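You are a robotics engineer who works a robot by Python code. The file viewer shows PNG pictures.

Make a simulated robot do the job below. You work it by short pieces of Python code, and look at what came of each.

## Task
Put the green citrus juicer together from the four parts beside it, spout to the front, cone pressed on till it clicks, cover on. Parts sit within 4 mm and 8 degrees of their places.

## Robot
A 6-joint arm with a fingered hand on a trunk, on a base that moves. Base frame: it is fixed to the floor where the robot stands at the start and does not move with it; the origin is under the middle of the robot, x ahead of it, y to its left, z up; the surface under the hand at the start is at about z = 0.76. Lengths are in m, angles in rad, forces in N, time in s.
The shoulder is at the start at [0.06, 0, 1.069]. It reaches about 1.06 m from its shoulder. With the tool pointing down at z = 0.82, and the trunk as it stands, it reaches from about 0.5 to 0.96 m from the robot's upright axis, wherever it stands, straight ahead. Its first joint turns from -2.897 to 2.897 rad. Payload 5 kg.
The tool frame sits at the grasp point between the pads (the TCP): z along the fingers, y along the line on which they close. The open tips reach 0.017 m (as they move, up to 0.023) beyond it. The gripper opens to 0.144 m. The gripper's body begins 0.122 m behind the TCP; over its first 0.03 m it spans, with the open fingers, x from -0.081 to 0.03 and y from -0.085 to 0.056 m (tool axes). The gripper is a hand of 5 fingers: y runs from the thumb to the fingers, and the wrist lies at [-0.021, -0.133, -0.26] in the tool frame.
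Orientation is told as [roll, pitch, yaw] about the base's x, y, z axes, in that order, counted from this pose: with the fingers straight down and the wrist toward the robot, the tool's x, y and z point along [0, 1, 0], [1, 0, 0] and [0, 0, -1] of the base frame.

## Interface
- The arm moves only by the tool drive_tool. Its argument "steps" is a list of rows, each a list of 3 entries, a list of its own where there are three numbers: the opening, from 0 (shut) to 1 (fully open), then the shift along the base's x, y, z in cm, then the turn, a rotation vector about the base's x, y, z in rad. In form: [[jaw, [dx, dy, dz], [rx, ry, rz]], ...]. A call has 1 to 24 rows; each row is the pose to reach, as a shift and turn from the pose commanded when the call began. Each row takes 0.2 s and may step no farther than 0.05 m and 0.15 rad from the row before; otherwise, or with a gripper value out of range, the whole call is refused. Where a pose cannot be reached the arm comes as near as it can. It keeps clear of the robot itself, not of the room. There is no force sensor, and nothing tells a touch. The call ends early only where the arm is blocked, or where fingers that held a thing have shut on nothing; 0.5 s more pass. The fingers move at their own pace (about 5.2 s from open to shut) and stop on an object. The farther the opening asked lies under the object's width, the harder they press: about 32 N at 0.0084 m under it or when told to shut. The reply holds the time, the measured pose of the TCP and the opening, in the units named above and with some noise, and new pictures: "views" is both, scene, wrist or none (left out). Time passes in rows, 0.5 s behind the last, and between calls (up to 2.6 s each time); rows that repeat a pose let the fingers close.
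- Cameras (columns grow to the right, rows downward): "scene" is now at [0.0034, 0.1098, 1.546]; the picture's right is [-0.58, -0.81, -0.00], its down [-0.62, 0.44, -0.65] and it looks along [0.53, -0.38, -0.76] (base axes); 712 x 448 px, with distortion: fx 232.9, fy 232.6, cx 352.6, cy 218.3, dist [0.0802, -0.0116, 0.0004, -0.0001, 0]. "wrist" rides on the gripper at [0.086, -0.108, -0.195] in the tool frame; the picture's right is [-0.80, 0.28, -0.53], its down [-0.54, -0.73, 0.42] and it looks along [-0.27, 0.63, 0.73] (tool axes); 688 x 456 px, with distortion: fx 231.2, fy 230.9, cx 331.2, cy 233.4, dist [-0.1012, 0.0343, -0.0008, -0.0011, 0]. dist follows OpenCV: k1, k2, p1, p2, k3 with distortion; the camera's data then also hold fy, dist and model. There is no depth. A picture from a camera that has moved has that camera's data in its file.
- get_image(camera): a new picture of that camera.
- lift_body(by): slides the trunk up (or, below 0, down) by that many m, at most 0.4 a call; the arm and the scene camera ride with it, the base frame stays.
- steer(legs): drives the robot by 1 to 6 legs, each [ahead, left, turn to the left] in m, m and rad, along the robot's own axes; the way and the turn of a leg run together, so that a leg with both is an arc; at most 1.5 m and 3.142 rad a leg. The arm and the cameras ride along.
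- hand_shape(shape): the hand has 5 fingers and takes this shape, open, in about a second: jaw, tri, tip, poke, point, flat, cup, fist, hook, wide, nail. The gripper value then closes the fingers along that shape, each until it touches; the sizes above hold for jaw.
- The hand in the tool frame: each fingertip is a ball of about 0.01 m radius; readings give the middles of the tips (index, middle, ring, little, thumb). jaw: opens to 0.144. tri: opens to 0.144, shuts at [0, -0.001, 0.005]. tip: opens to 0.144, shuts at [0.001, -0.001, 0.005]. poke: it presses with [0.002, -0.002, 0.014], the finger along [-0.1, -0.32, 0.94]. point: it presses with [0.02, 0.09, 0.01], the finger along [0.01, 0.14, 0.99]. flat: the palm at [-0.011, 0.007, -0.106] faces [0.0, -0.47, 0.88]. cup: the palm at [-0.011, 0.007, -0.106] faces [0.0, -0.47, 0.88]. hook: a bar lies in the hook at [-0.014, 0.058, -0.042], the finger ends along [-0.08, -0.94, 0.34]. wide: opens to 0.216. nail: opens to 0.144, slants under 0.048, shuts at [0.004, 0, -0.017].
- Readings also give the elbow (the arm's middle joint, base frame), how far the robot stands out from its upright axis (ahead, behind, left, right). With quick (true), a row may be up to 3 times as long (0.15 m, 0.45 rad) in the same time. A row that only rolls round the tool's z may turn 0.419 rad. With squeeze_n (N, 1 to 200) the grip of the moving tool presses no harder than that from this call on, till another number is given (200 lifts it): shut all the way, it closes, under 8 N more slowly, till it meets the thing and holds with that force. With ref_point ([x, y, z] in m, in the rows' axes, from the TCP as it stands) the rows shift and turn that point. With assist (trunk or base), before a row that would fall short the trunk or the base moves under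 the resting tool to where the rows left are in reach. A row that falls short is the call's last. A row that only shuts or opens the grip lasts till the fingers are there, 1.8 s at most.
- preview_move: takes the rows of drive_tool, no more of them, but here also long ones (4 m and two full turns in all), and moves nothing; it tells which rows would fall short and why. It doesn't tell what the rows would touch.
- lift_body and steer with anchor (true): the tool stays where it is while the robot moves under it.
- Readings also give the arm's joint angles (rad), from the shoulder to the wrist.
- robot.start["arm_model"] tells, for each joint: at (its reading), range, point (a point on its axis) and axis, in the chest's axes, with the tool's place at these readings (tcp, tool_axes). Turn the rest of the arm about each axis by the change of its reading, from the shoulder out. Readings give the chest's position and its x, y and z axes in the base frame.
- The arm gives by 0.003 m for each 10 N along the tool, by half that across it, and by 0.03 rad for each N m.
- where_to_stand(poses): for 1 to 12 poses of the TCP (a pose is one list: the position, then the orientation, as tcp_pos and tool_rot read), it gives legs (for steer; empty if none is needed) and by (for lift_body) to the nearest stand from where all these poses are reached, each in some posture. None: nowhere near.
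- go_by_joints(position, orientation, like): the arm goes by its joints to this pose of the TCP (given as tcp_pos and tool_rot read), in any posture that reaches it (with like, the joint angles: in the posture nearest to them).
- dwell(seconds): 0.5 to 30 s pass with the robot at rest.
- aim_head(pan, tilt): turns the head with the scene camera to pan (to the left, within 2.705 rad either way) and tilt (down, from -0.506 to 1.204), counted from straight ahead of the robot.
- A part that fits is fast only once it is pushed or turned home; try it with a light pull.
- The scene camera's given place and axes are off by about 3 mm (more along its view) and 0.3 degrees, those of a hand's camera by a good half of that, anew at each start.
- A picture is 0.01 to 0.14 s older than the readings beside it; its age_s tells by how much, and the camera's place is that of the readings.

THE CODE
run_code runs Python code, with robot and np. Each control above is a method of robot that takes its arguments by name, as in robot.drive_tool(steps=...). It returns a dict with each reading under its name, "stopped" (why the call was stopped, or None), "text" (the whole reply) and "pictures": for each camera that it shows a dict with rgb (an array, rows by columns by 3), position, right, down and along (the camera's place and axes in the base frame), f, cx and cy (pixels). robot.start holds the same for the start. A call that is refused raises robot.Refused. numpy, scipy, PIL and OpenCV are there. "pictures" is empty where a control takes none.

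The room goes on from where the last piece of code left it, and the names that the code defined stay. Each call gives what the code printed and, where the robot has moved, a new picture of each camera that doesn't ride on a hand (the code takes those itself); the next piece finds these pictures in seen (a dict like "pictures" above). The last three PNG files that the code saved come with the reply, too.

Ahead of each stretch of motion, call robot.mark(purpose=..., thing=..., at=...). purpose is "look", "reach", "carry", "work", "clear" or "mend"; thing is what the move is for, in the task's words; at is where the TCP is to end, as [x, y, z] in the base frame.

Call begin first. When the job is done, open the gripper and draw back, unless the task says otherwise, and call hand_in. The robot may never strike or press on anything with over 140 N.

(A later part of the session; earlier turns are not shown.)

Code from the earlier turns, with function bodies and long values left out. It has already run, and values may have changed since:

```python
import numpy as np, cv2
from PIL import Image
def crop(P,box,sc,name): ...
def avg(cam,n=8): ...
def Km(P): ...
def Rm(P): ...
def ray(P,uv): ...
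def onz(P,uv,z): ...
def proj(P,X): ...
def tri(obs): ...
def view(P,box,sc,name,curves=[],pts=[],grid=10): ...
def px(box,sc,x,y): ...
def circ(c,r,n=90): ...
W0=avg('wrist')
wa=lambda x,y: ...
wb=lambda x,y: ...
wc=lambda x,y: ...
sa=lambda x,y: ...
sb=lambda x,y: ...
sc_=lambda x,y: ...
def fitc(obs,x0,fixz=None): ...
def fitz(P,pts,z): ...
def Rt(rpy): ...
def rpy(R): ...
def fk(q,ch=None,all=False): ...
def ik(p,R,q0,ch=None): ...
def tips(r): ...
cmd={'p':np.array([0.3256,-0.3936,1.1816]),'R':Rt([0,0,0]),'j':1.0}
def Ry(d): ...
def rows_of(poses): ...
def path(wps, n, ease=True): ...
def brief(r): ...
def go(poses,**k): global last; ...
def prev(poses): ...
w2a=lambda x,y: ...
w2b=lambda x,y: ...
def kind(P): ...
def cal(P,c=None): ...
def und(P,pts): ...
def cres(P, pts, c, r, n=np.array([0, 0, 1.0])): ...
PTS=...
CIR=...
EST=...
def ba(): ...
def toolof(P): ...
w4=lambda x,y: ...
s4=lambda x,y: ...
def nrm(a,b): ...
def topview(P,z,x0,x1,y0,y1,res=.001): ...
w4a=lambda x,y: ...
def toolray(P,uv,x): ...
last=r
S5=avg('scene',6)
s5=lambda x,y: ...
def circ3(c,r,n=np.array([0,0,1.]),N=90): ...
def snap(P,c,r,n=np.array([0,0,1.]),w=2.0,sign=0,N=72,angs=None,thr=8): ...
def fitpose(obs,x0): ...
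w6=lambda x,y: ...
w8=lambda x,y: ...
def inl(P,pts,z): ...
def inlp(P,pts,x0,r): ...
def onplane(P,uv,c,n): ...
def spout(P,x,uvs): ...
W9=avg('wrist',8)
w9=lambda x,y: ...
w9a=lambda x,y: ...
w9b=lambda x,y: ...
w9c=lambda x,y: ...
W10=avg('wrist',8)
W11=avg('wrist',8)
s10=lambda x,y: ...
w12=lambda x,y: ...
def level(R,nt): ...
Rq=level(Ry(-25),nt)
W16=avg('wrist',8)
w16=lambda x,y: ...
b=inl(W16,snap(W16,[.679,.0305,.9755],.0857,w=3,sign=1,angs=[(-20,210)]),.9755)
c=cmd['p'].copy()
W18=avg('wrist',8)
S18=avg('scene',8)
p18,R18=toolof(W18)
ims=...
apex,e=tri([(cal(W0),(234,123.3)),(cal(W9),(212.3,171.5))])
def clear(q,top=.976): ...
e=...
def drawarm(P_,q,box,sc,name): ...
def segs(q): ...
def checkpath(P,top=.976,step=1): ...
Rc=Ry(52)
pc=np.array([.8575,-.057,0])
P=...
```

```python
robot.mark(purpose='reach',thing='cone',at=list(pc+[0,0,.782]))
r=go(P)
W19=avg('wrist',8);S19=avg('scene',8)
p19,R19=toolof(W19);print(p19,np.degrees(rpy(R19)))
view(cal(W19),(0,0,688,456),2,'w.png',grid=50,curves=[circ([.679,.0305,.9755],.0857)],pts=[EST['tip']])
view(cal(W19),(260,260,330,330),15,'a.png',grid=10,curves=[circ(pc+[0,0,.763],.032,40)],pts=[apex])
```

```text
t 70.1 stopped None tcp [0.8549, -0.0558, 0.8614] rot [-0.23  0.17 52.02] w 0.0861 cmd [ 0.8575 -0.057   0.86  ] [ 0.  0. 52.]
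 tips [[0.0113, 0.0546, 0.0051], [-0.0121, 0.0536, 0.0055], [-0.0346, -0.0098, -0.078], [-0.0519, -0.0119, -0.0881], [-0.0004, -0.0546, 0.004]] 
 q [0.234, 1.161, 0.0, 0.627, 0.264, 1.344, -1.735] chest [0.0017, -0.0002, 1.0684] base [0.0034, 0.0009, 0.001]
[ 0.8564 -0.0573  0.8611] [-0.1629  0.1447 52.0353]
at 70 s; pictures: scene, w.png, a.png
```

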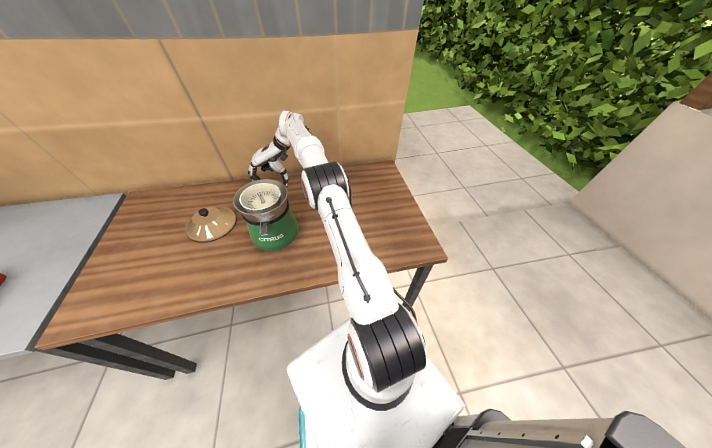

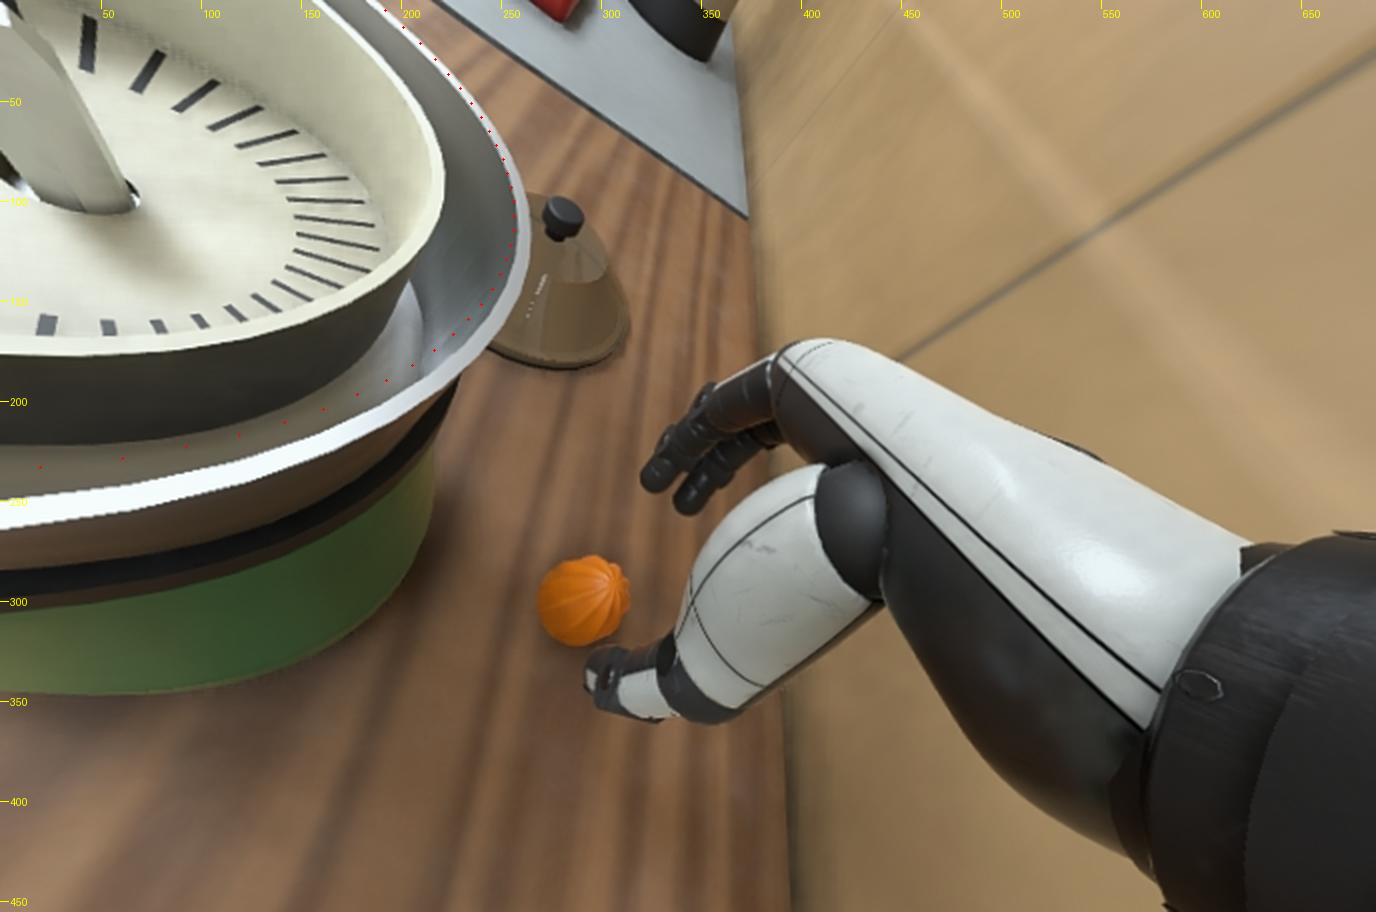

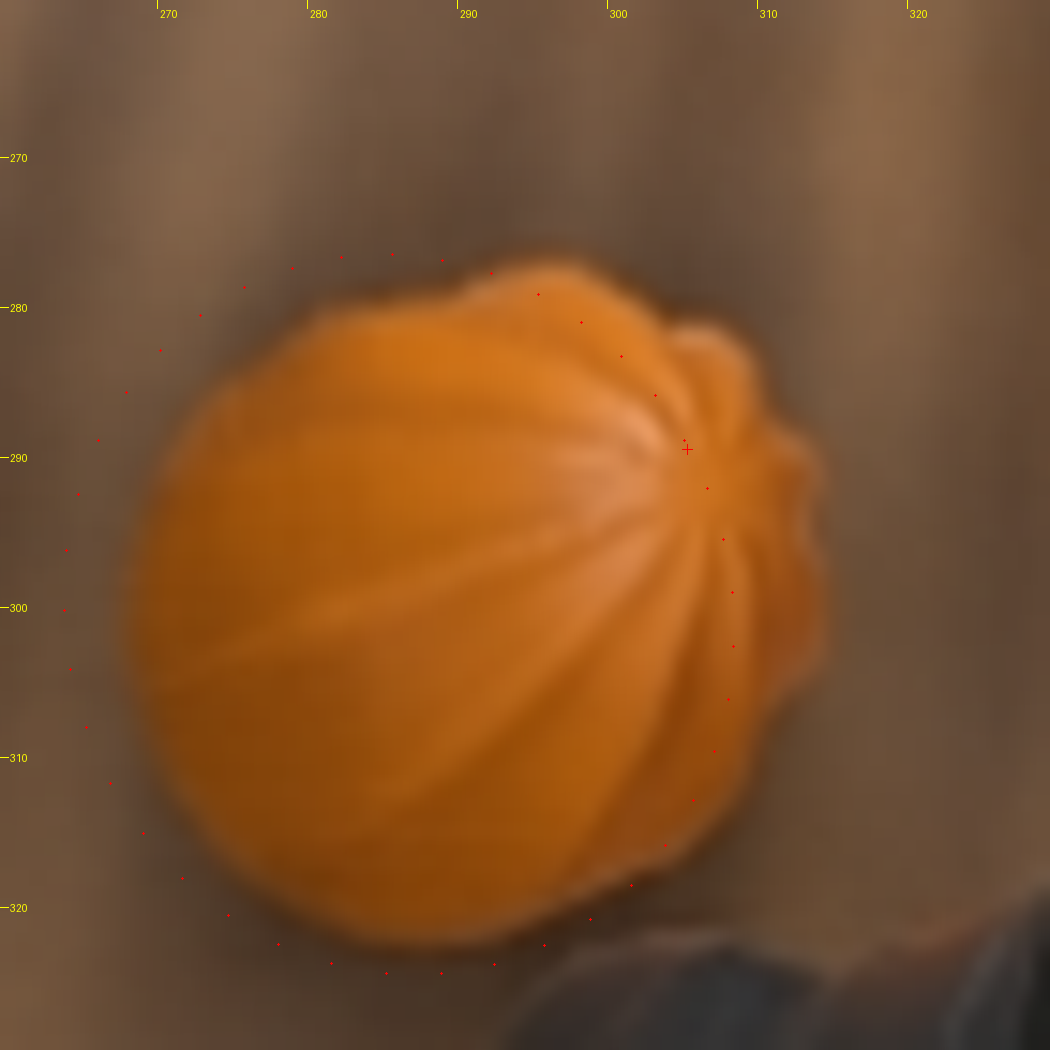

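```python
w19=lambda x,y:px((260,260),15,x,y);f2=lambda x,y:px((0,0),2,x,y)
cb=[w19(*p) for p in [(320,305),(225,385),(160,475),(125,590),(135,700),(185,810),(270,900),(380,946),(470,945)]]
PTS['apex']=[(W0,(234,123.3)),(W9,(212.3,171.8)),(W19,w19(712,478))]
PTS['knob'].append((W19,f2(565,210)))
b19=[f2(*p) for p in [(380,10),(450,85),(500,160),(517,230),(505,285),(470,335),(410,385),(330,427),(240,457),(130,483)]]
b16=b;b18=inl(W18,snap(W18,[.679,.0305,.9755],.0857,w=3,sign=1,angs=[(-20,210)]),.9755)
CIR['bseat']=[(W16,b16[::3]),(W18,b18[::3]),(W19,b19)];EST['bseat']=np.array([.679,.03,.9755,.0857])
PTS['tip'].append((W18,w16(631,641)))
ba()
print('cone base',fitz(cal(W19),cb,.7635))
print('bowl in W19',fitz(cal(W19),b19,.9755),'W18',fitz(cal(W18),b18,.9755))
```

```text
tip [0.68   0.0302 0.9727] [[0.06, 0.32], [-0.12, 0.32], [0.45, 0.07], [0.31, 0.18], [-0.46, 0.29], [0.05, -0.06], [0.08, 0.14]]
shoulder [0.68   0.03   0.9384] [[-0.0, -0.45], [-0.16, -0.15], [-0.27, -0.02], [-0.05, 0.16], [0.17, -0.01]]
hole [ 0.4838 -0.1464  0.7869] [[0.07, 0.01], [0.19, 0.12], [0.04, -0.08]]
knob [0.8758 0.2272 0.8424] [[-0.04, -0.02], [-0.1, -0.21], [-0.07, 0.07]]
nL [0.6119 0.0731 0.916 ] [[0.05, -0.3], [0.17, -0.05], [-0.13, 0.13], [-0.03, -0.03]]
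hole4 [ 0.4487 -0.0852  0.7854] [[0.05, -0.02], [0.11, 0.14]]
hole5 [ 0.4364 -0.0924  0.7891] [[-0.03, 0.01], [-0.07, -0.06]]
shole [ 0.3322 -0.417   0.7662] [[0.0, 0.13], [-0.01, -0.04], [0.11, -0.21], [-0.12, -0.0]]
apex [ 0.8585 -0.0574  0.8176] [[0.81, -0.02], [0.03, 0.26], [-0.08, -0.24]]
rim [ 0.4842 -0.1463  0.8248  0.0905] [0.25, 0.12, 0.45]
floor [ 0.4845 -0.147   0.7648  0.0715] [0.4, 0.21, 0.28]
deck [0.6799 0.0293 0.9107 0.0764] [0.18, 0.14, 0.34, 0.16, 0.2]
rim4 [ 0.4482 -0.0849  0.8242  0.0899] [0.61, 0.32]
rim5 [ 0.4371 -0.0923  0.8259  0.0898] [0.58, 0.34]
floor5 [ 0.4366 -0.0925  0.7679  0.0705] [0.43, 0.24, 0.39]
rimin5 [ 0.4376 -0.0923  0.8259  0.0855] [0.13, 0.12]
holec5 [ 0.4376 -0.0921  0.787   0.0154] [0.06, 0.08]
ringtop [0.6778 0.0291 0.9219 0.0838] [0.83, 0.69, 0.25, 0.29]
srim [ 0.3328 -0.418   0.7974  0.0683] [0.23, 0.25, 0.25, 0.35]
bseat [0.6787 0.0291 0.9743 0.0865] [0.12, 0.11, 0.57]
{'w': array([ 0.0009,  0.0011,  0.0003,  0.0012, -0.0053, -0.0017]), 's': array([ 0.0005,  0.0009, -0.0039,  0.0013,  0.0024,  0.0032])}
cone base (array([ 0.8596, -0.0584,  0.7635,  0.029 ]), np.float64(0.0004722714187439339))
bowl in W19 (array([0.679 , 0.0272, 0.9755, 0.0857]), np.float64(0.00046136575959564787)) W18 (array([0.6783, 0.0307, 0.9755, 0.086 ]), np.float64(8.480370241041196e-05))
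at 70 s; pictures: none, as the robot has not moved
```

```python
pc=np.array([.8592,-.058,0]);off=cmd['p']-p19
tg=pc-.0015*Rc[:,1]+[0,0,.7825]+off*[1,1,1]+[0,-.0005,0]
P=path([(tg+[0,0,.03],Rc,.55),(tg,Rc,.5)],7);checkpath(P[-1:])
r=go(P+[(tg,Rc,.25)],squeeze_n=10)
W20=avg('wrist',8)
p20,R20=toolof(W20);print(p20,np.degrees(rpy(R20)))
view(cal(W20),(0,0,688,456),2,'w.png',grid=50)
view(cal(W20),(270,220,380,340),10,'a.png',grid=10,curves=[circ(pc+[0,0,.7635],.029,40)],pts=[EST['apex']])
```

```text
[ 0.859 -0.059  0.781] 52 [ 0.24  1.3   0.    0.56  0.32  1.27 -1.77] 0.0 cam 0.024
t 73.2 stopped None tcp [0.8586, -0.0599, 0.7827] rot [-0.23  0.17 52.02] w 0.0501 cmd [ 0.8594 -0.0593  0.7814] [ 0.  0. 52.]
 tips [[0.0119, 0.0341, 0.005], [-0.0127, 0.0337, 0.0048], [-0.0351, -0.0105, -0.0864], [-0.0504, -0.0099, -0.0942], [0.0014, -0.0351, 0.0038]] 
 q [0.236, 1.276, 0.0, 0.607, 0.325, 1.253, -1.77] chest [0.0018, -0.0002, 1.0684] base [0.0034, 0.0009, 0.001]
[ 0.8594 -0.0597  0.7839] [-0.2149  0.0779 51.9242]
at 73 s; pictures: scene, w.png, a.png
```

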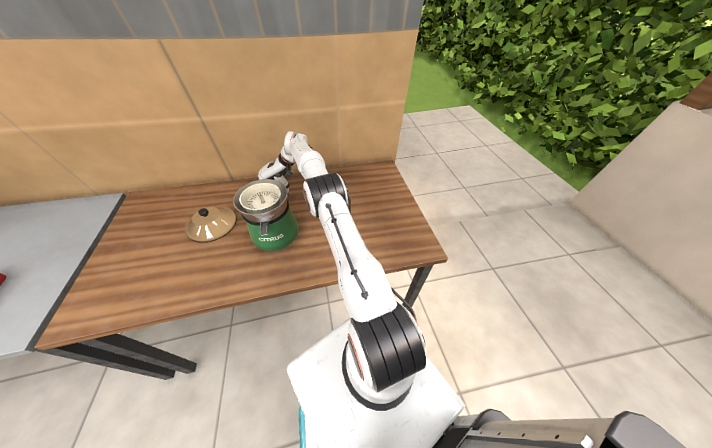

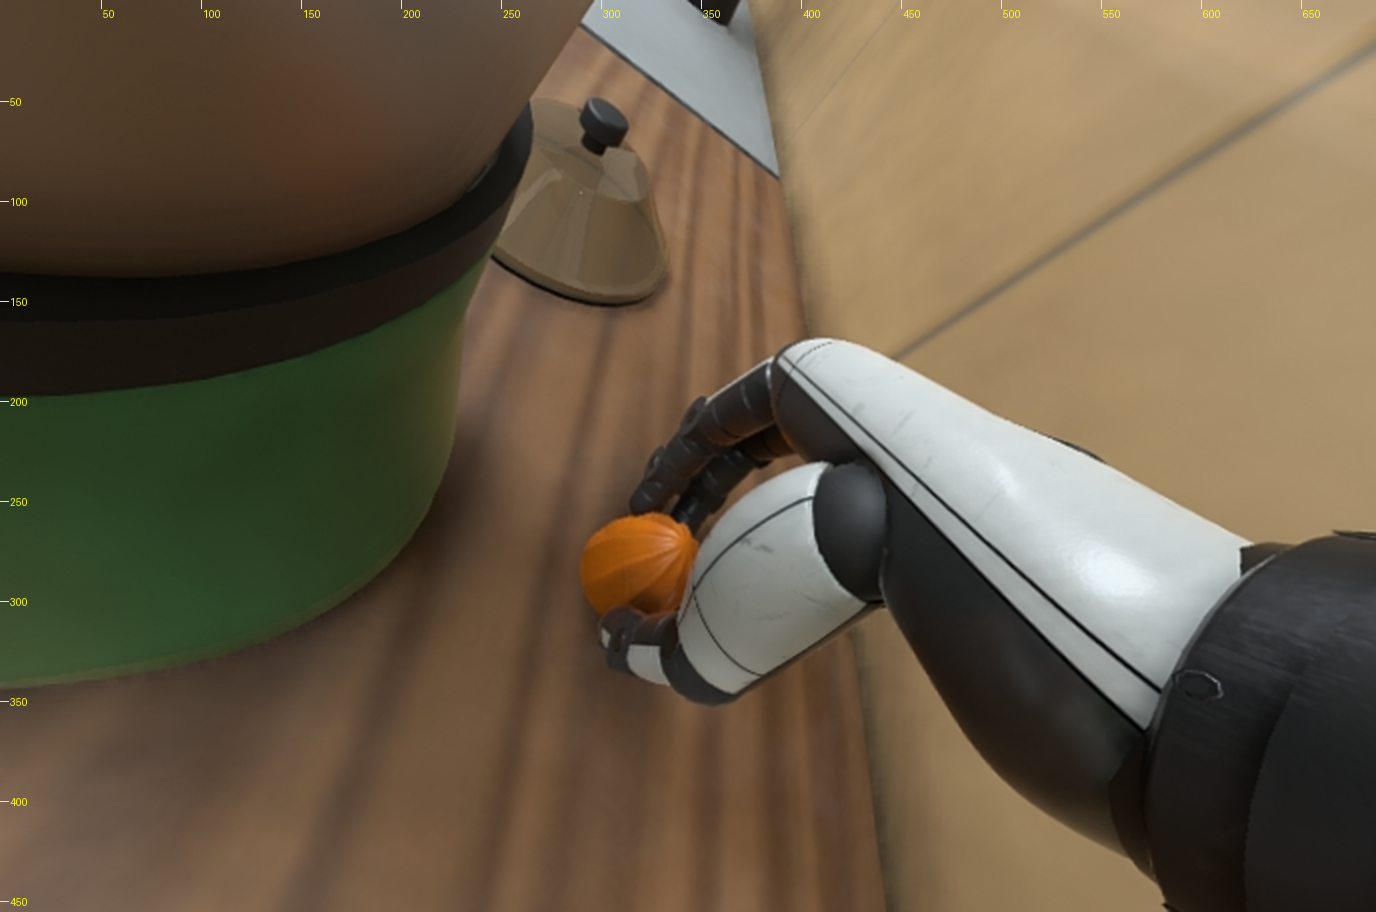

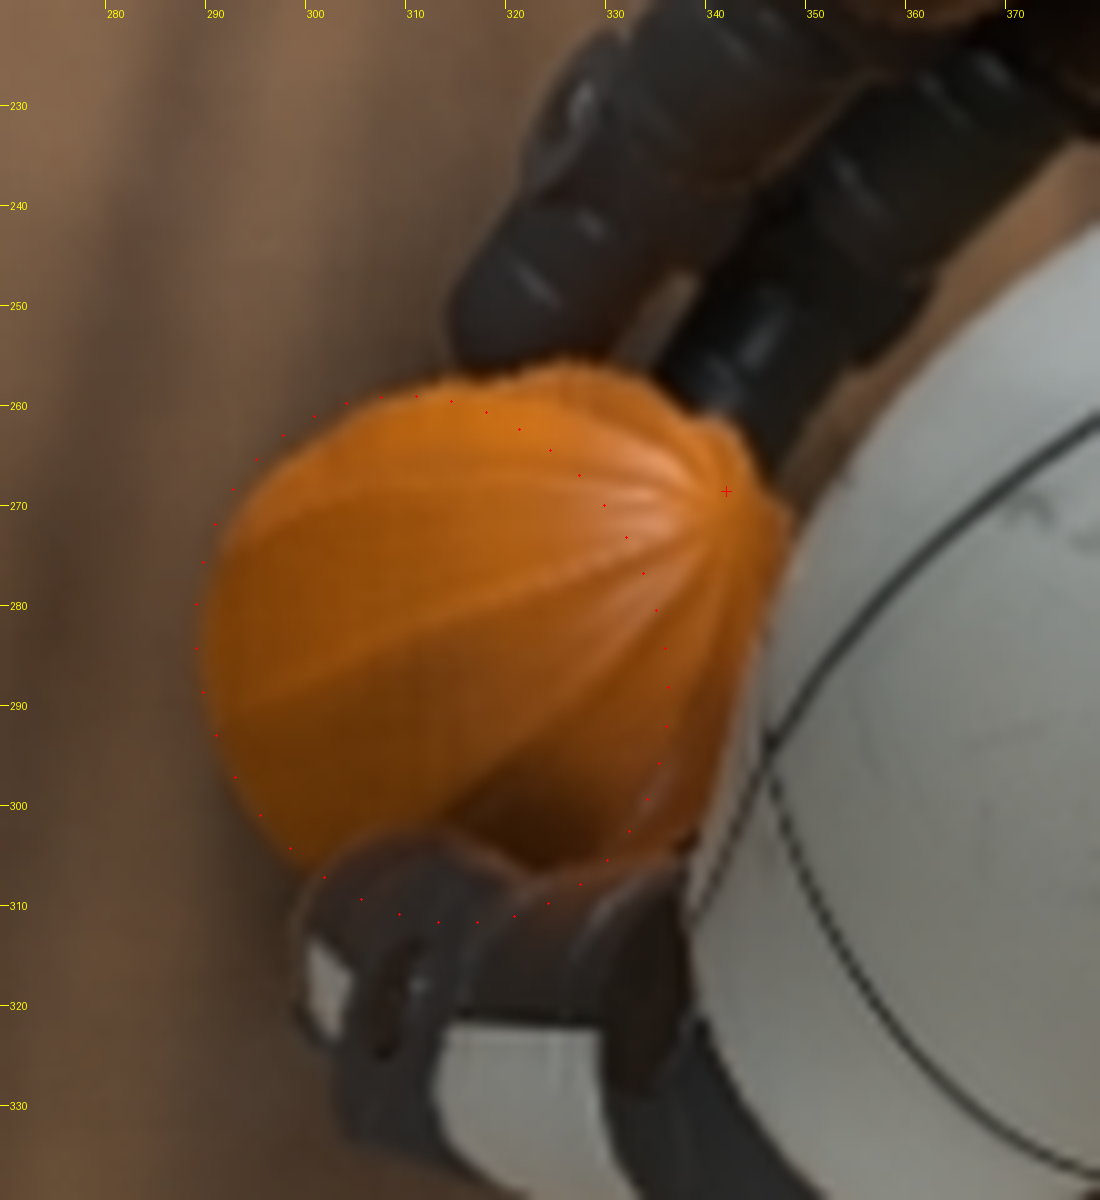

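```python
w20=lambda x,y:px((270,220),10,x,y)
cb20=[w20(*p) for p in [(400,393),(320,435),(250,495),(210,570),(198,655),(215,735),(255,808),(300,868)]]
c20=fitz(cal(W20),cb20,.7635)[0];print(c20, onz(cal(W20),w20(728,503),.8176))
cone_t=R20.T@(np.r_[c20[:2],.7635]-p20);print('cone base in tool',cone_t)
def orange(P):
    a=P['rgb'].astype(float);m=(a[...,0]>1.45*a[...,1])&(a[...,2]<.3*a[...,0])&(a[...,0]>60);m[:220]=0;m[340:]=0;m[:,:260]=0;m[:,370:]=0
    v,u=np.nonzero(m);return len(u),u.mean(),v.mean()
print(orange(W20))
robot.mark(purpose='carry',thing='cone',at=[.679,.029,.998])
c=cmd['p'].copy()
r=go(path([(c+[0,0,.03],Rc,.25)],3))
W21=avg('wrist',4);o=orange(W21);print(o)
view(cal(W21),(270,220,380,340),10,'a.png',grid=10)
Rk=Ry(45);C=np.array([.679,.029,0])
pk=C+[0,0,.980]-Rk@cone_t+[0,0,-.0012]
P=path([(c+[-.004,0,.15],Rc,.25),(np.array([.81,-.035,1.015]),Ry(50),.25),(pk+[.03,-.014,.022],Ry(46),.25),(pk,Rk,.25)],18);checkpath(P)
```

```text
[ 0.8609 -0.0598  0.7635  0.0302] [ 0.8583 -0.0585  0.8176]
cone base in tool [-0.0011  0.0009  0.0204]
(2201, np.float64(317.83189459336666), np.float64(281.317582916856))
t 74.2 stopped None tcp [0.8591, -0.0586, 0.8125] rot [-0.23  0.17 52.02] w 0.05 cmd [ 0.8594 -0.0593  0.8114] [ 0.  0. 52.]
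 tips [[0.0119, 0.0341, 0.005], [-0.0127, 0.0337, 0.0048], [-0.0354, -0.0071, -0.0931], [-0.053, -0.0077, -0.1001], [0.0014, -0.0351, 0.0038]] 
 q [0.236, 1.225, 0.0, 0.625, 0.304, 1.283, -1.756] chest [0.0017, -0.0002, 1.0683] base [0.0034, 0.0009, 0.001]
(2223, np.float64(317.59379217273954), np.float64(281.868196131354))
[ 0.859 -0.059  0.818] 52 [ 0.24  1.25  0.    0.57  0.29  1.32 -1.75] 0.0 cam 0.043
[ 0.859 -0.059  0.831] 52 [ 0.24  1.24  0.    0.56  0.27  1.34 -1.74] 0.0 cam 0.054
[ 0.859 -0.059  0.852] 52 [ 0.24  1.21  0.    0.55  0.25  1.37 -1.73] 0.0 cam 0.071
[ 0.858 -0.059  0.877] 52 [ 0.24  1.19  0.    0.54  0.23  1.41 -1.72] 0.0 palm 0.085
[ 0.857 -0.059  0.901] 52 [ 0.24  1.17  0.    0.51  0.2   1.46 -1.71] 0.0 thumb 0.087
[ 0.856 -0.059  0.924] 52 [ 0.24  1.16  0.    0.47  0.18  1.5  -1.7 ] 0.0 thumb 0.086
[ 0.853 -0.058  0.948] 52 [ 0.24  1.13  0.    0.47  0.15  1.54 -1.69] 0.0 thumb 0.083
[ 0.843 -0.053  0.975] 51 [ 0.23  1.05  0.    0.56  0.16  1.53 -1.68] 0.0 thumb 0.073
[ 0.83  -0.046  0.999] 51 [ 0.23  0.94  0.    0.69  0.17  1.49 -1.67] 0.0 thumb 0.061
[ 0.815 -0.037  1.013] 50 [ 0.22  0.85  0.    0.82  0.2   1.44 -1.65] 0.0 thumb 0.052
[ 0.798 -0.029  1.017] 50 [ 0.21  0.76  0.    0.96  0.23  1.37 -1.64] 0.0 thumb 0.04
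[ 0.777 -0.018  1.019] 49 [ 0.2   0.66  0.    1.11  0.26  1.3  -1.63] 0.0 thumb 0.028
[ 0.752 -0.006  1.02 ] 48 [ 0.19  0.57  0.    1.26  0.3   1.23 -1.61] 0.0 thumb 0.024
[0.728 0.005 1.021] 47 [ 0.18  0.48  0.    1.39  0.33  1.16 -1.6 ] 0.0 thumb 0.025
[0.706 0.016 1.021] 46 [ 0.17  0.41  0.    1.49  0.35  1.11 -1.58] 0.0 thumb 0.025
[0.691 0.023 1.013] 45 [ 0.16  0.37  0.    1.57  0.38  1.06 -1.58] 0.0 thumb 0.017
[0.682 0.027 1.004] 45 [ 0.15  0.34  0.    1.63  0.41  1.03 -1.58] 0.0 thumb 0.008
[0.678 0.029 0.999] 45 [ 0.15  0.34  0.    1.65  0.42  1.01 -1.59] 0.0 thumb 0.003
at 74 s; pictures: scene, a.png
```

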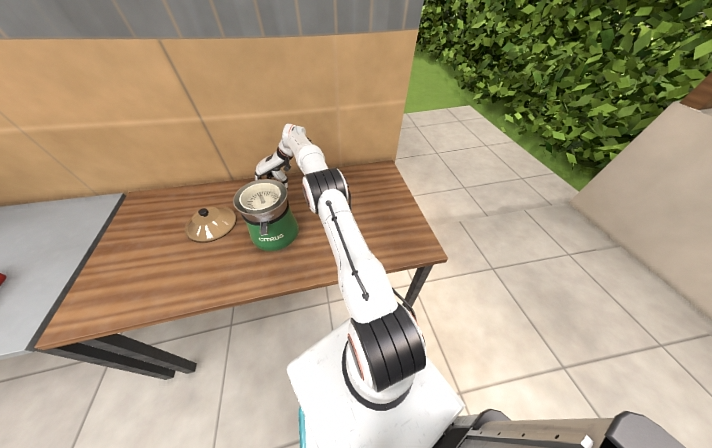

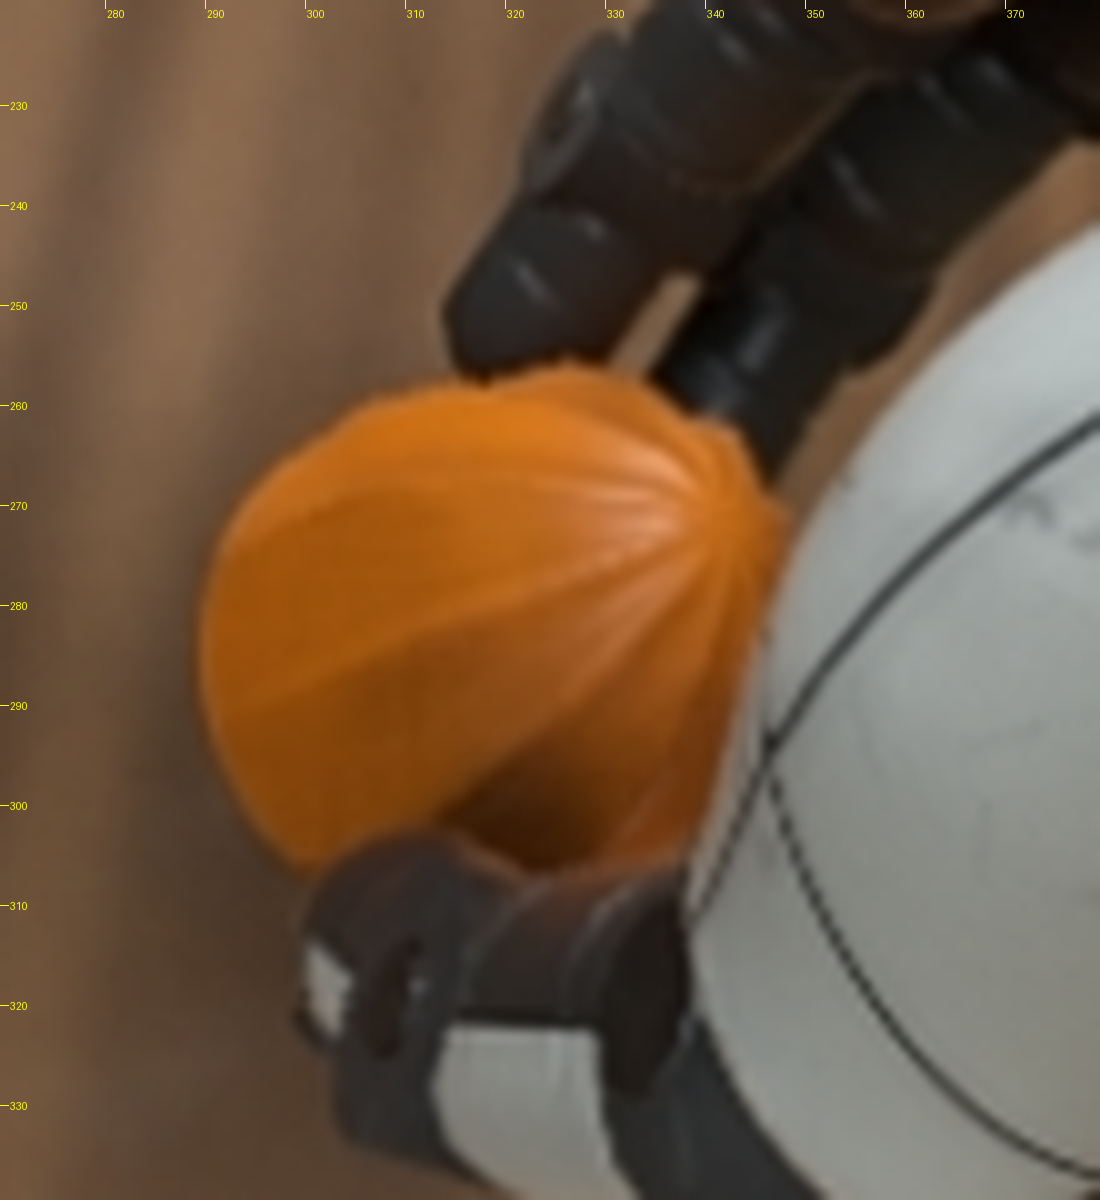

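```python
P=path([(c+[-.004,0,.15],Rc,.25),(np.array([.81,-.035,1.015]),Ry(50),.25),(pk+[.06,-.028,.023],Ry(46),.25),(pk+[.026,-.010,.018],Rk,.25)],16)
r=go(P)
W22=avg('wrist',8);S22=avg('scene',8)
p22,R22=toolof(W22);print(p22,np.degrees(rpy(R22)),orange(W22))
view(cal(W22),(220,220,360,350),9,'a.png',grid=10,pts=[EST['tip']])
view(cal(S22),(225,150,305,230),13,'s.png',grid=10,pts=[EST['tip']],curves=[circ(p22+R22@cone_t,.0295,40)])
```

```text
t 77.9 stopped None tcp [0.7036, 0.0209, 1.0195] rot [-0.11  0.29 45.21] w 0.0495 cmd [0.7036 0.0192 1.0172] [ 0.  0. 45.]
 tips [[0.0119, 0.0341, 0.005], [-0.0127, 0.0337, 0.0048], [-0.0363, -0.0062, -0.0932], [-0.0527, -0.0086, -0.1013], [0.0003, -0.0353, 0.0035]] 
 q [0.155, 0.389, 0.0, 1.524, 0.356, 1.084, -1.557] chest [0.0012, 0.0002, 1.0693] base [0.0034, 0.0009, 0.001]
[0.7019 0.0198 1.0185] [-0.2373  0.2296 45.1932] (2064, np.float64(318.35029069767444), np.float64(282.5029069767442))
at 78 s; pictures: scene, a.png, s.png
```

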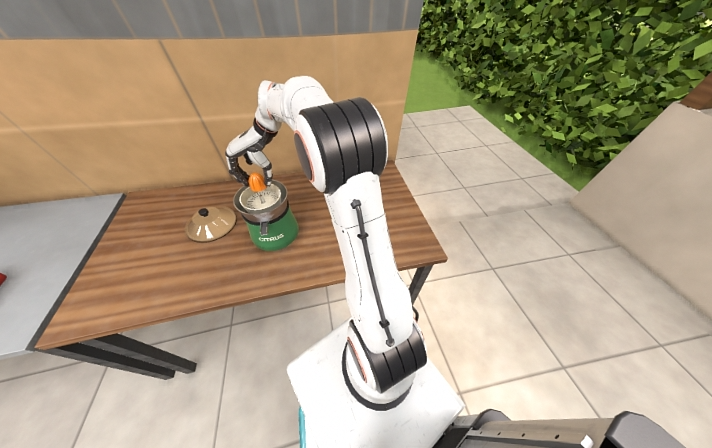

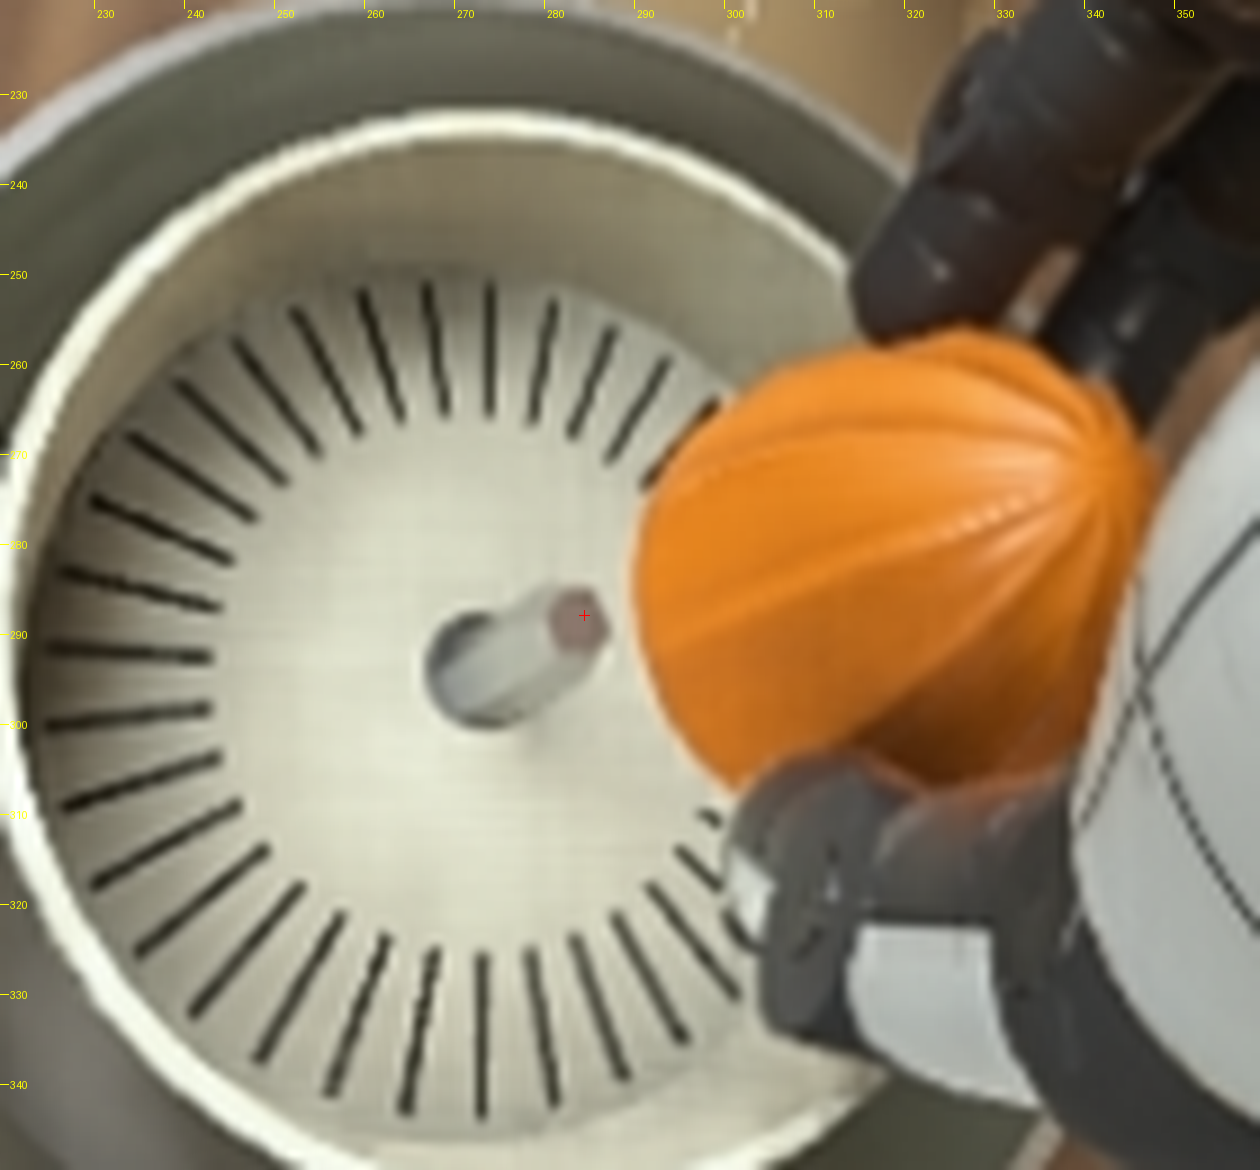

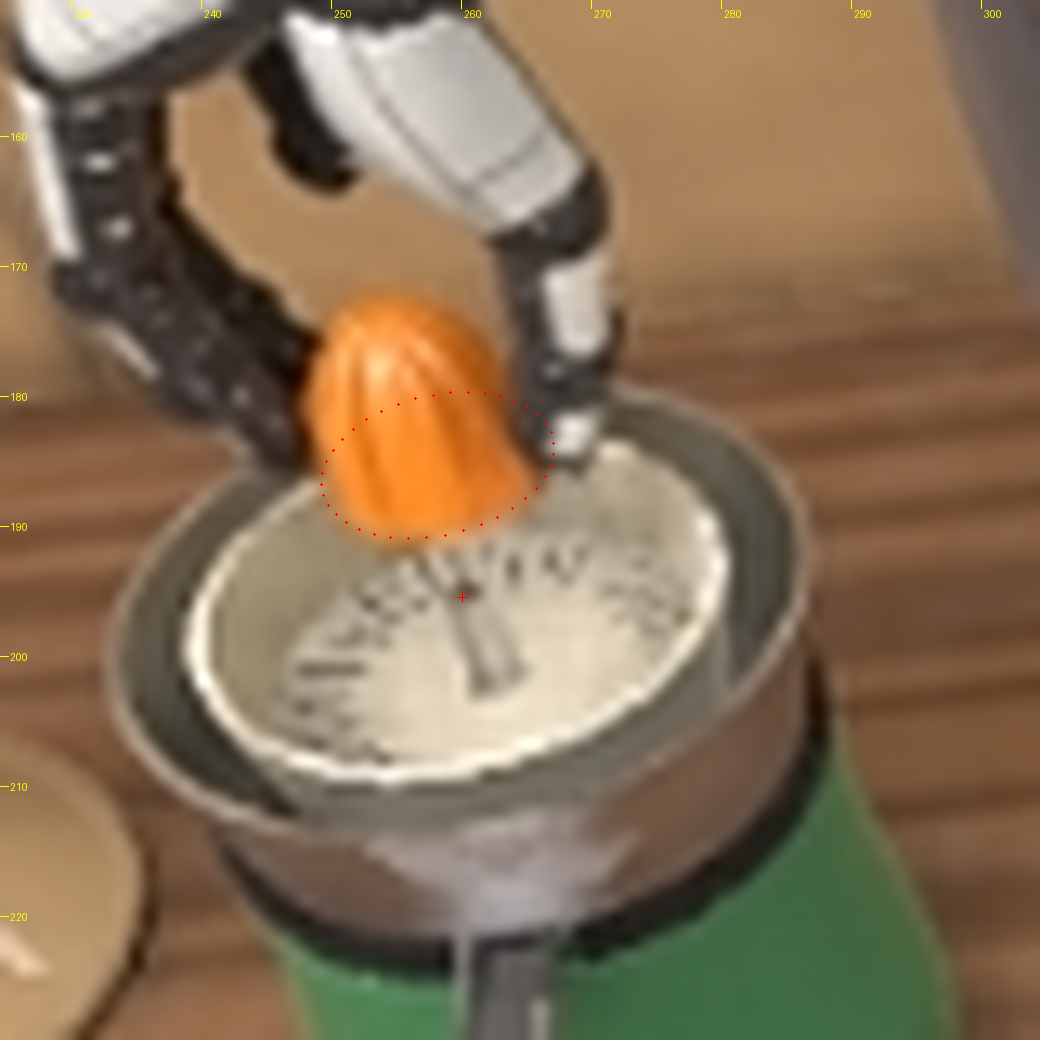

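```python
w22=lambda x,y:px((220,220),9,x,y)
t22=onz(cal(W22),w22(578,620),.9727);print('tip',t22)
cone_t=np.array([-.0002,.0012,.0204])
ZF=.9425
ref=cv2.cvtColor(topview(cal(W22),ZF,.61,.75,-.04,.10,.0004),cv2.COLOR_RGB2GRAY).astype(np.float32)
def shift(P,name=None):
    im=cv2.cvtColor(topview(cal(P),ZF,.61,.75,-.04,.10,.0004),cv2.COLOR_RGB2GRAY).astype(np.float32)
    X,Y=np.meshgrid(np.arange(.75,.61,-.0004),np.arange(.10,-.04,-.0004),indexing='ij');rr=np.hypot(X-.679,Y-.03);an=np.degrees(np.arctan2(Y-.03,X-.679))%360
    m=((rr>.03)&(rr<.049)&(an>85)&(an<215)).astype(np.uint8)
    hp=lambda a:a/cv2.GaussianBlur(a,(0,0),8)
    cc,w=cv2.findTransformECC(hp(ref),hp(im),np.eye(2,3,dtype=np.float32),cv2.MOTION_TRANSLATION,(3,200,1e-6),m,3)
    if name: Image.fromarray(np.hstack([ref,im*(.6+.4*m)]).astype(np.uint8)).resize((1400,700)).save(name)
    return np.array([-w[1,2]*.0004,-w[0,2]*.0004,0]),cc
d=t22+[0,0,.004]-(p22+R22@cone_t);print(d)
c=cmd['p']+d
r=go(path([(c+[.003,-.001,.005],Rk,.25),(c,Rk,.25)],5))
W23=avg('wrist',8);S23=avg('scene',8)
p23,R23=toolof(W23);sh,cc=shift(W23,'b.png');print(p23,np.degrees(rpy(R23)),orange(W23),sh,cc,'err',t22+sh-(p23+R23@cone_t))
view(cal(W23),(240,220,380,350),9,'a.png',grid=10,pts=[t22+sh],curves=[circ(p23+R23@cone_t,.0293,40)])
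view(cal(S23),(235,165,290,220),18,'s.png',grid=10,pts=[t22+sh,np.r_[(t22+sh)[:2],ZF]],curves=[circ(p23+R23@cone_t,.0295,40)])
```

```text
tip [0.6789 0.03   0.9727]
[-0.024   0.0095 -0.0214]
t 79.3 stopped None tcp [0.6801, 0.0302, 0.997] rot [ 0.    0.29 45.21] w 0.0495 cmd [0.6796 0.0287 0.9958] [ 0.  0. 45.]
 tips [[0.0119, 0.0341, 0.005], [-0.0127, 0.0337, 0.0048], [-0.0363, -0.0062, -0.0932], [-0.0527, -0.0086, -0.1013], [0.0011, -0.0348, 0.0047]] 
 q [0.145, 0.339, 0.0, 1.649, 0.415, 1.005, -1.583] chest [0.001, 0.0003, 1.0693] base [0.0034, 0.0009, 0.001]
[0.6796 0.0306 0.9967] [-0.1764  0.276  45.2735] (2001, np.float64(317.6606696651674), np.float64(282.17141429285357)) [0.0018 0.0008 0.    ] 0.9714749809929933 err [ 0.0002 -0.0004 -0.0036]
at 79 s; pictures: scene, b.png, a.png, s.png
```

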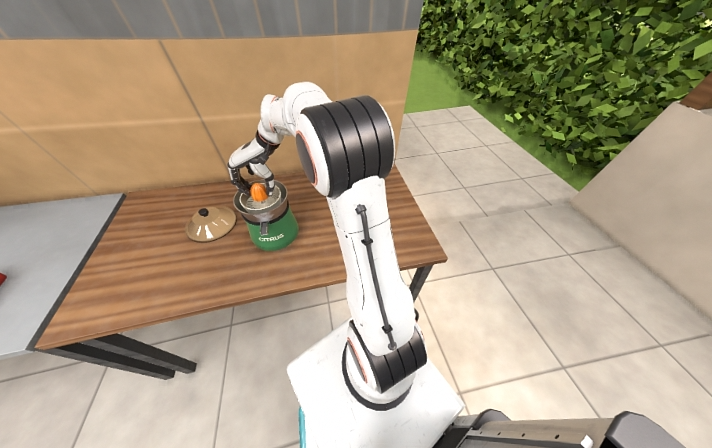

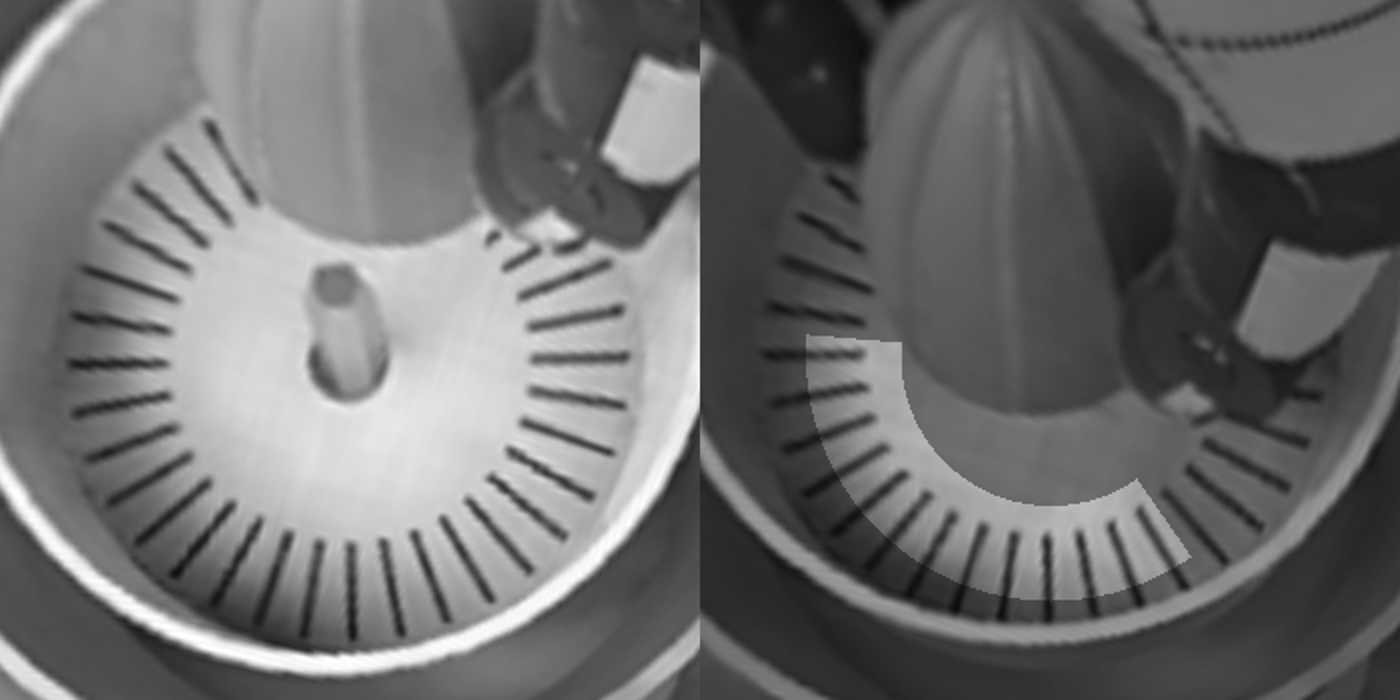

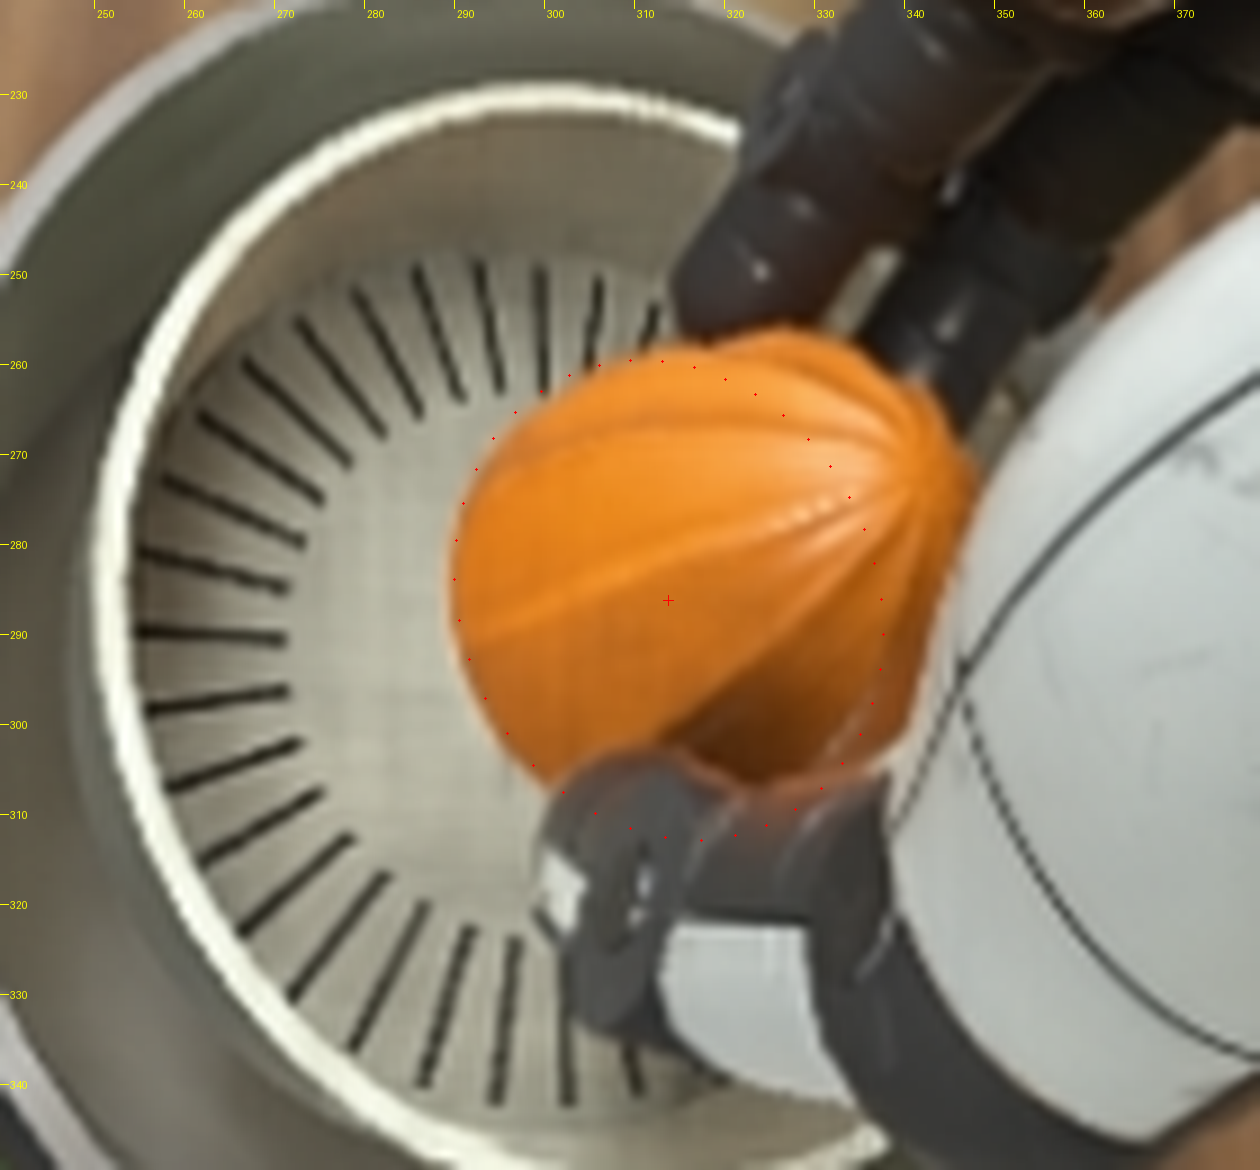

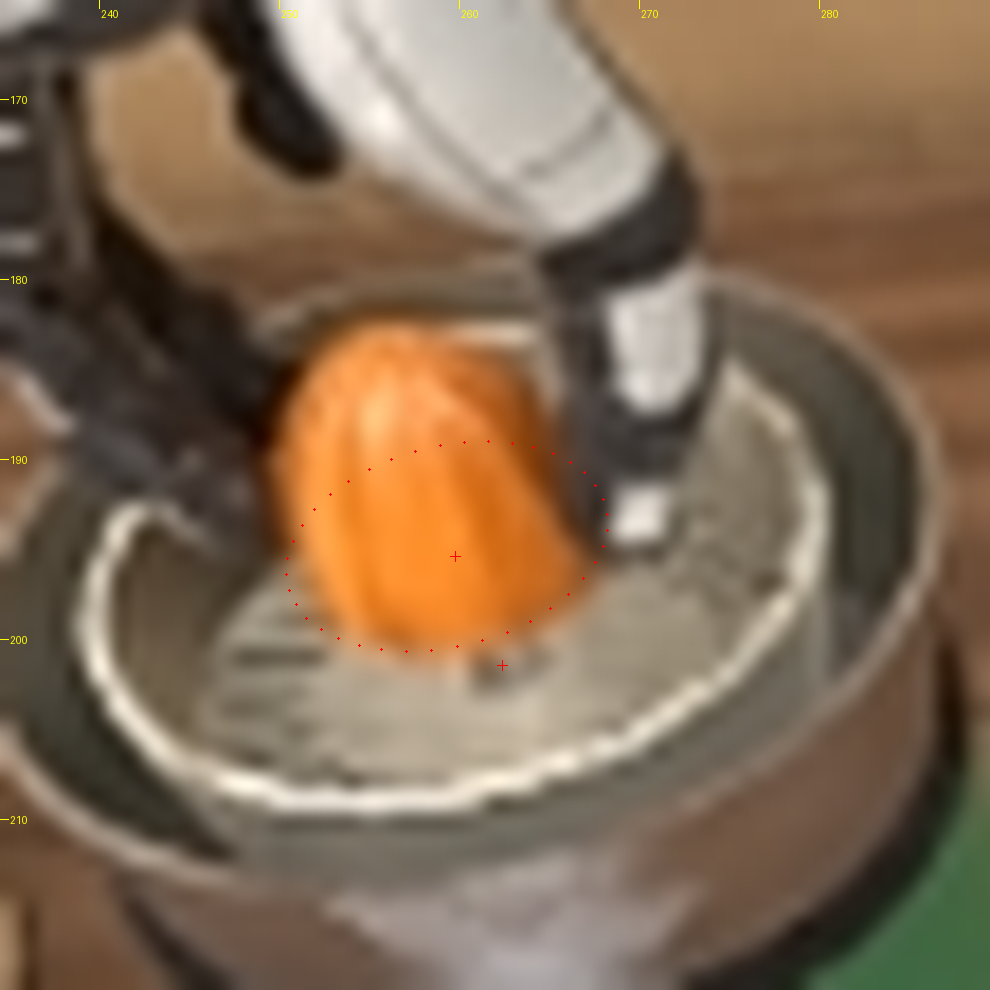

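```python
robot.mark(purpose='work',thing='cone',at=[.68,.03,.963])
c=cmd['p']+[.0003,-.0002,0]
r=go([(c+[0,0,-dz],Rk,.25) for dz in [.002,.005,.008,.011]])
def conecheck(n=6):
    W=avg('wrist',n);S=avg('scene',n);p,R=toolof(W);print('tool',p,np.degrees(rpy(R)),'dz',p[2]-cmd['p'][2],'cone base',p+R@cone_t,orange(W))
    view(cal(W),(240,210,380,340),9,'a.png',grid=10,curves=[circ3(p+R@cone_t,.0293,-R[:,2],40)])
    view(cal(S),(230,165,292,222),17,'s.png',grid=10,curves=[circ(p+R@cone_t,.0295,40)])
    return W,S
W24,S24=conecheck()
```

```text
t 80.4 stopped None tcp [0.6794, 0.0293, 0.9852] rot [ 0.    0.29 45.21] w 0.0495 cmd [0.6799 0.0285 0.9848] [ 0.  0. 45.]
 tips [[0.0119, 0.0341, 0.005], [-0.0127, 0.0337, 0.0048], [-0.0363, -0.0062, -0.0932], [-0.0527, -0.0086, -0.1013], [0.0, -0.0342, 0.0041]] 
 q [0.145, 0.349, 0.0, 1.662, 0.436, 0.984, -1.595] chest [0.0012, 0.0003, 1.0693] base [0.0034, 0.0009, 0.001]
tool [0.6798 0.0304 0.9861] [-0.1918  0.1852 45.2278] dz 0.0013778579504832855 cone base [0.6808 0.0311 0.9657] (1975, np.float64(317.92810126582276), np.float64(282.1873417721519))
at 80 s; pictures: scene, a.png, s.png
```

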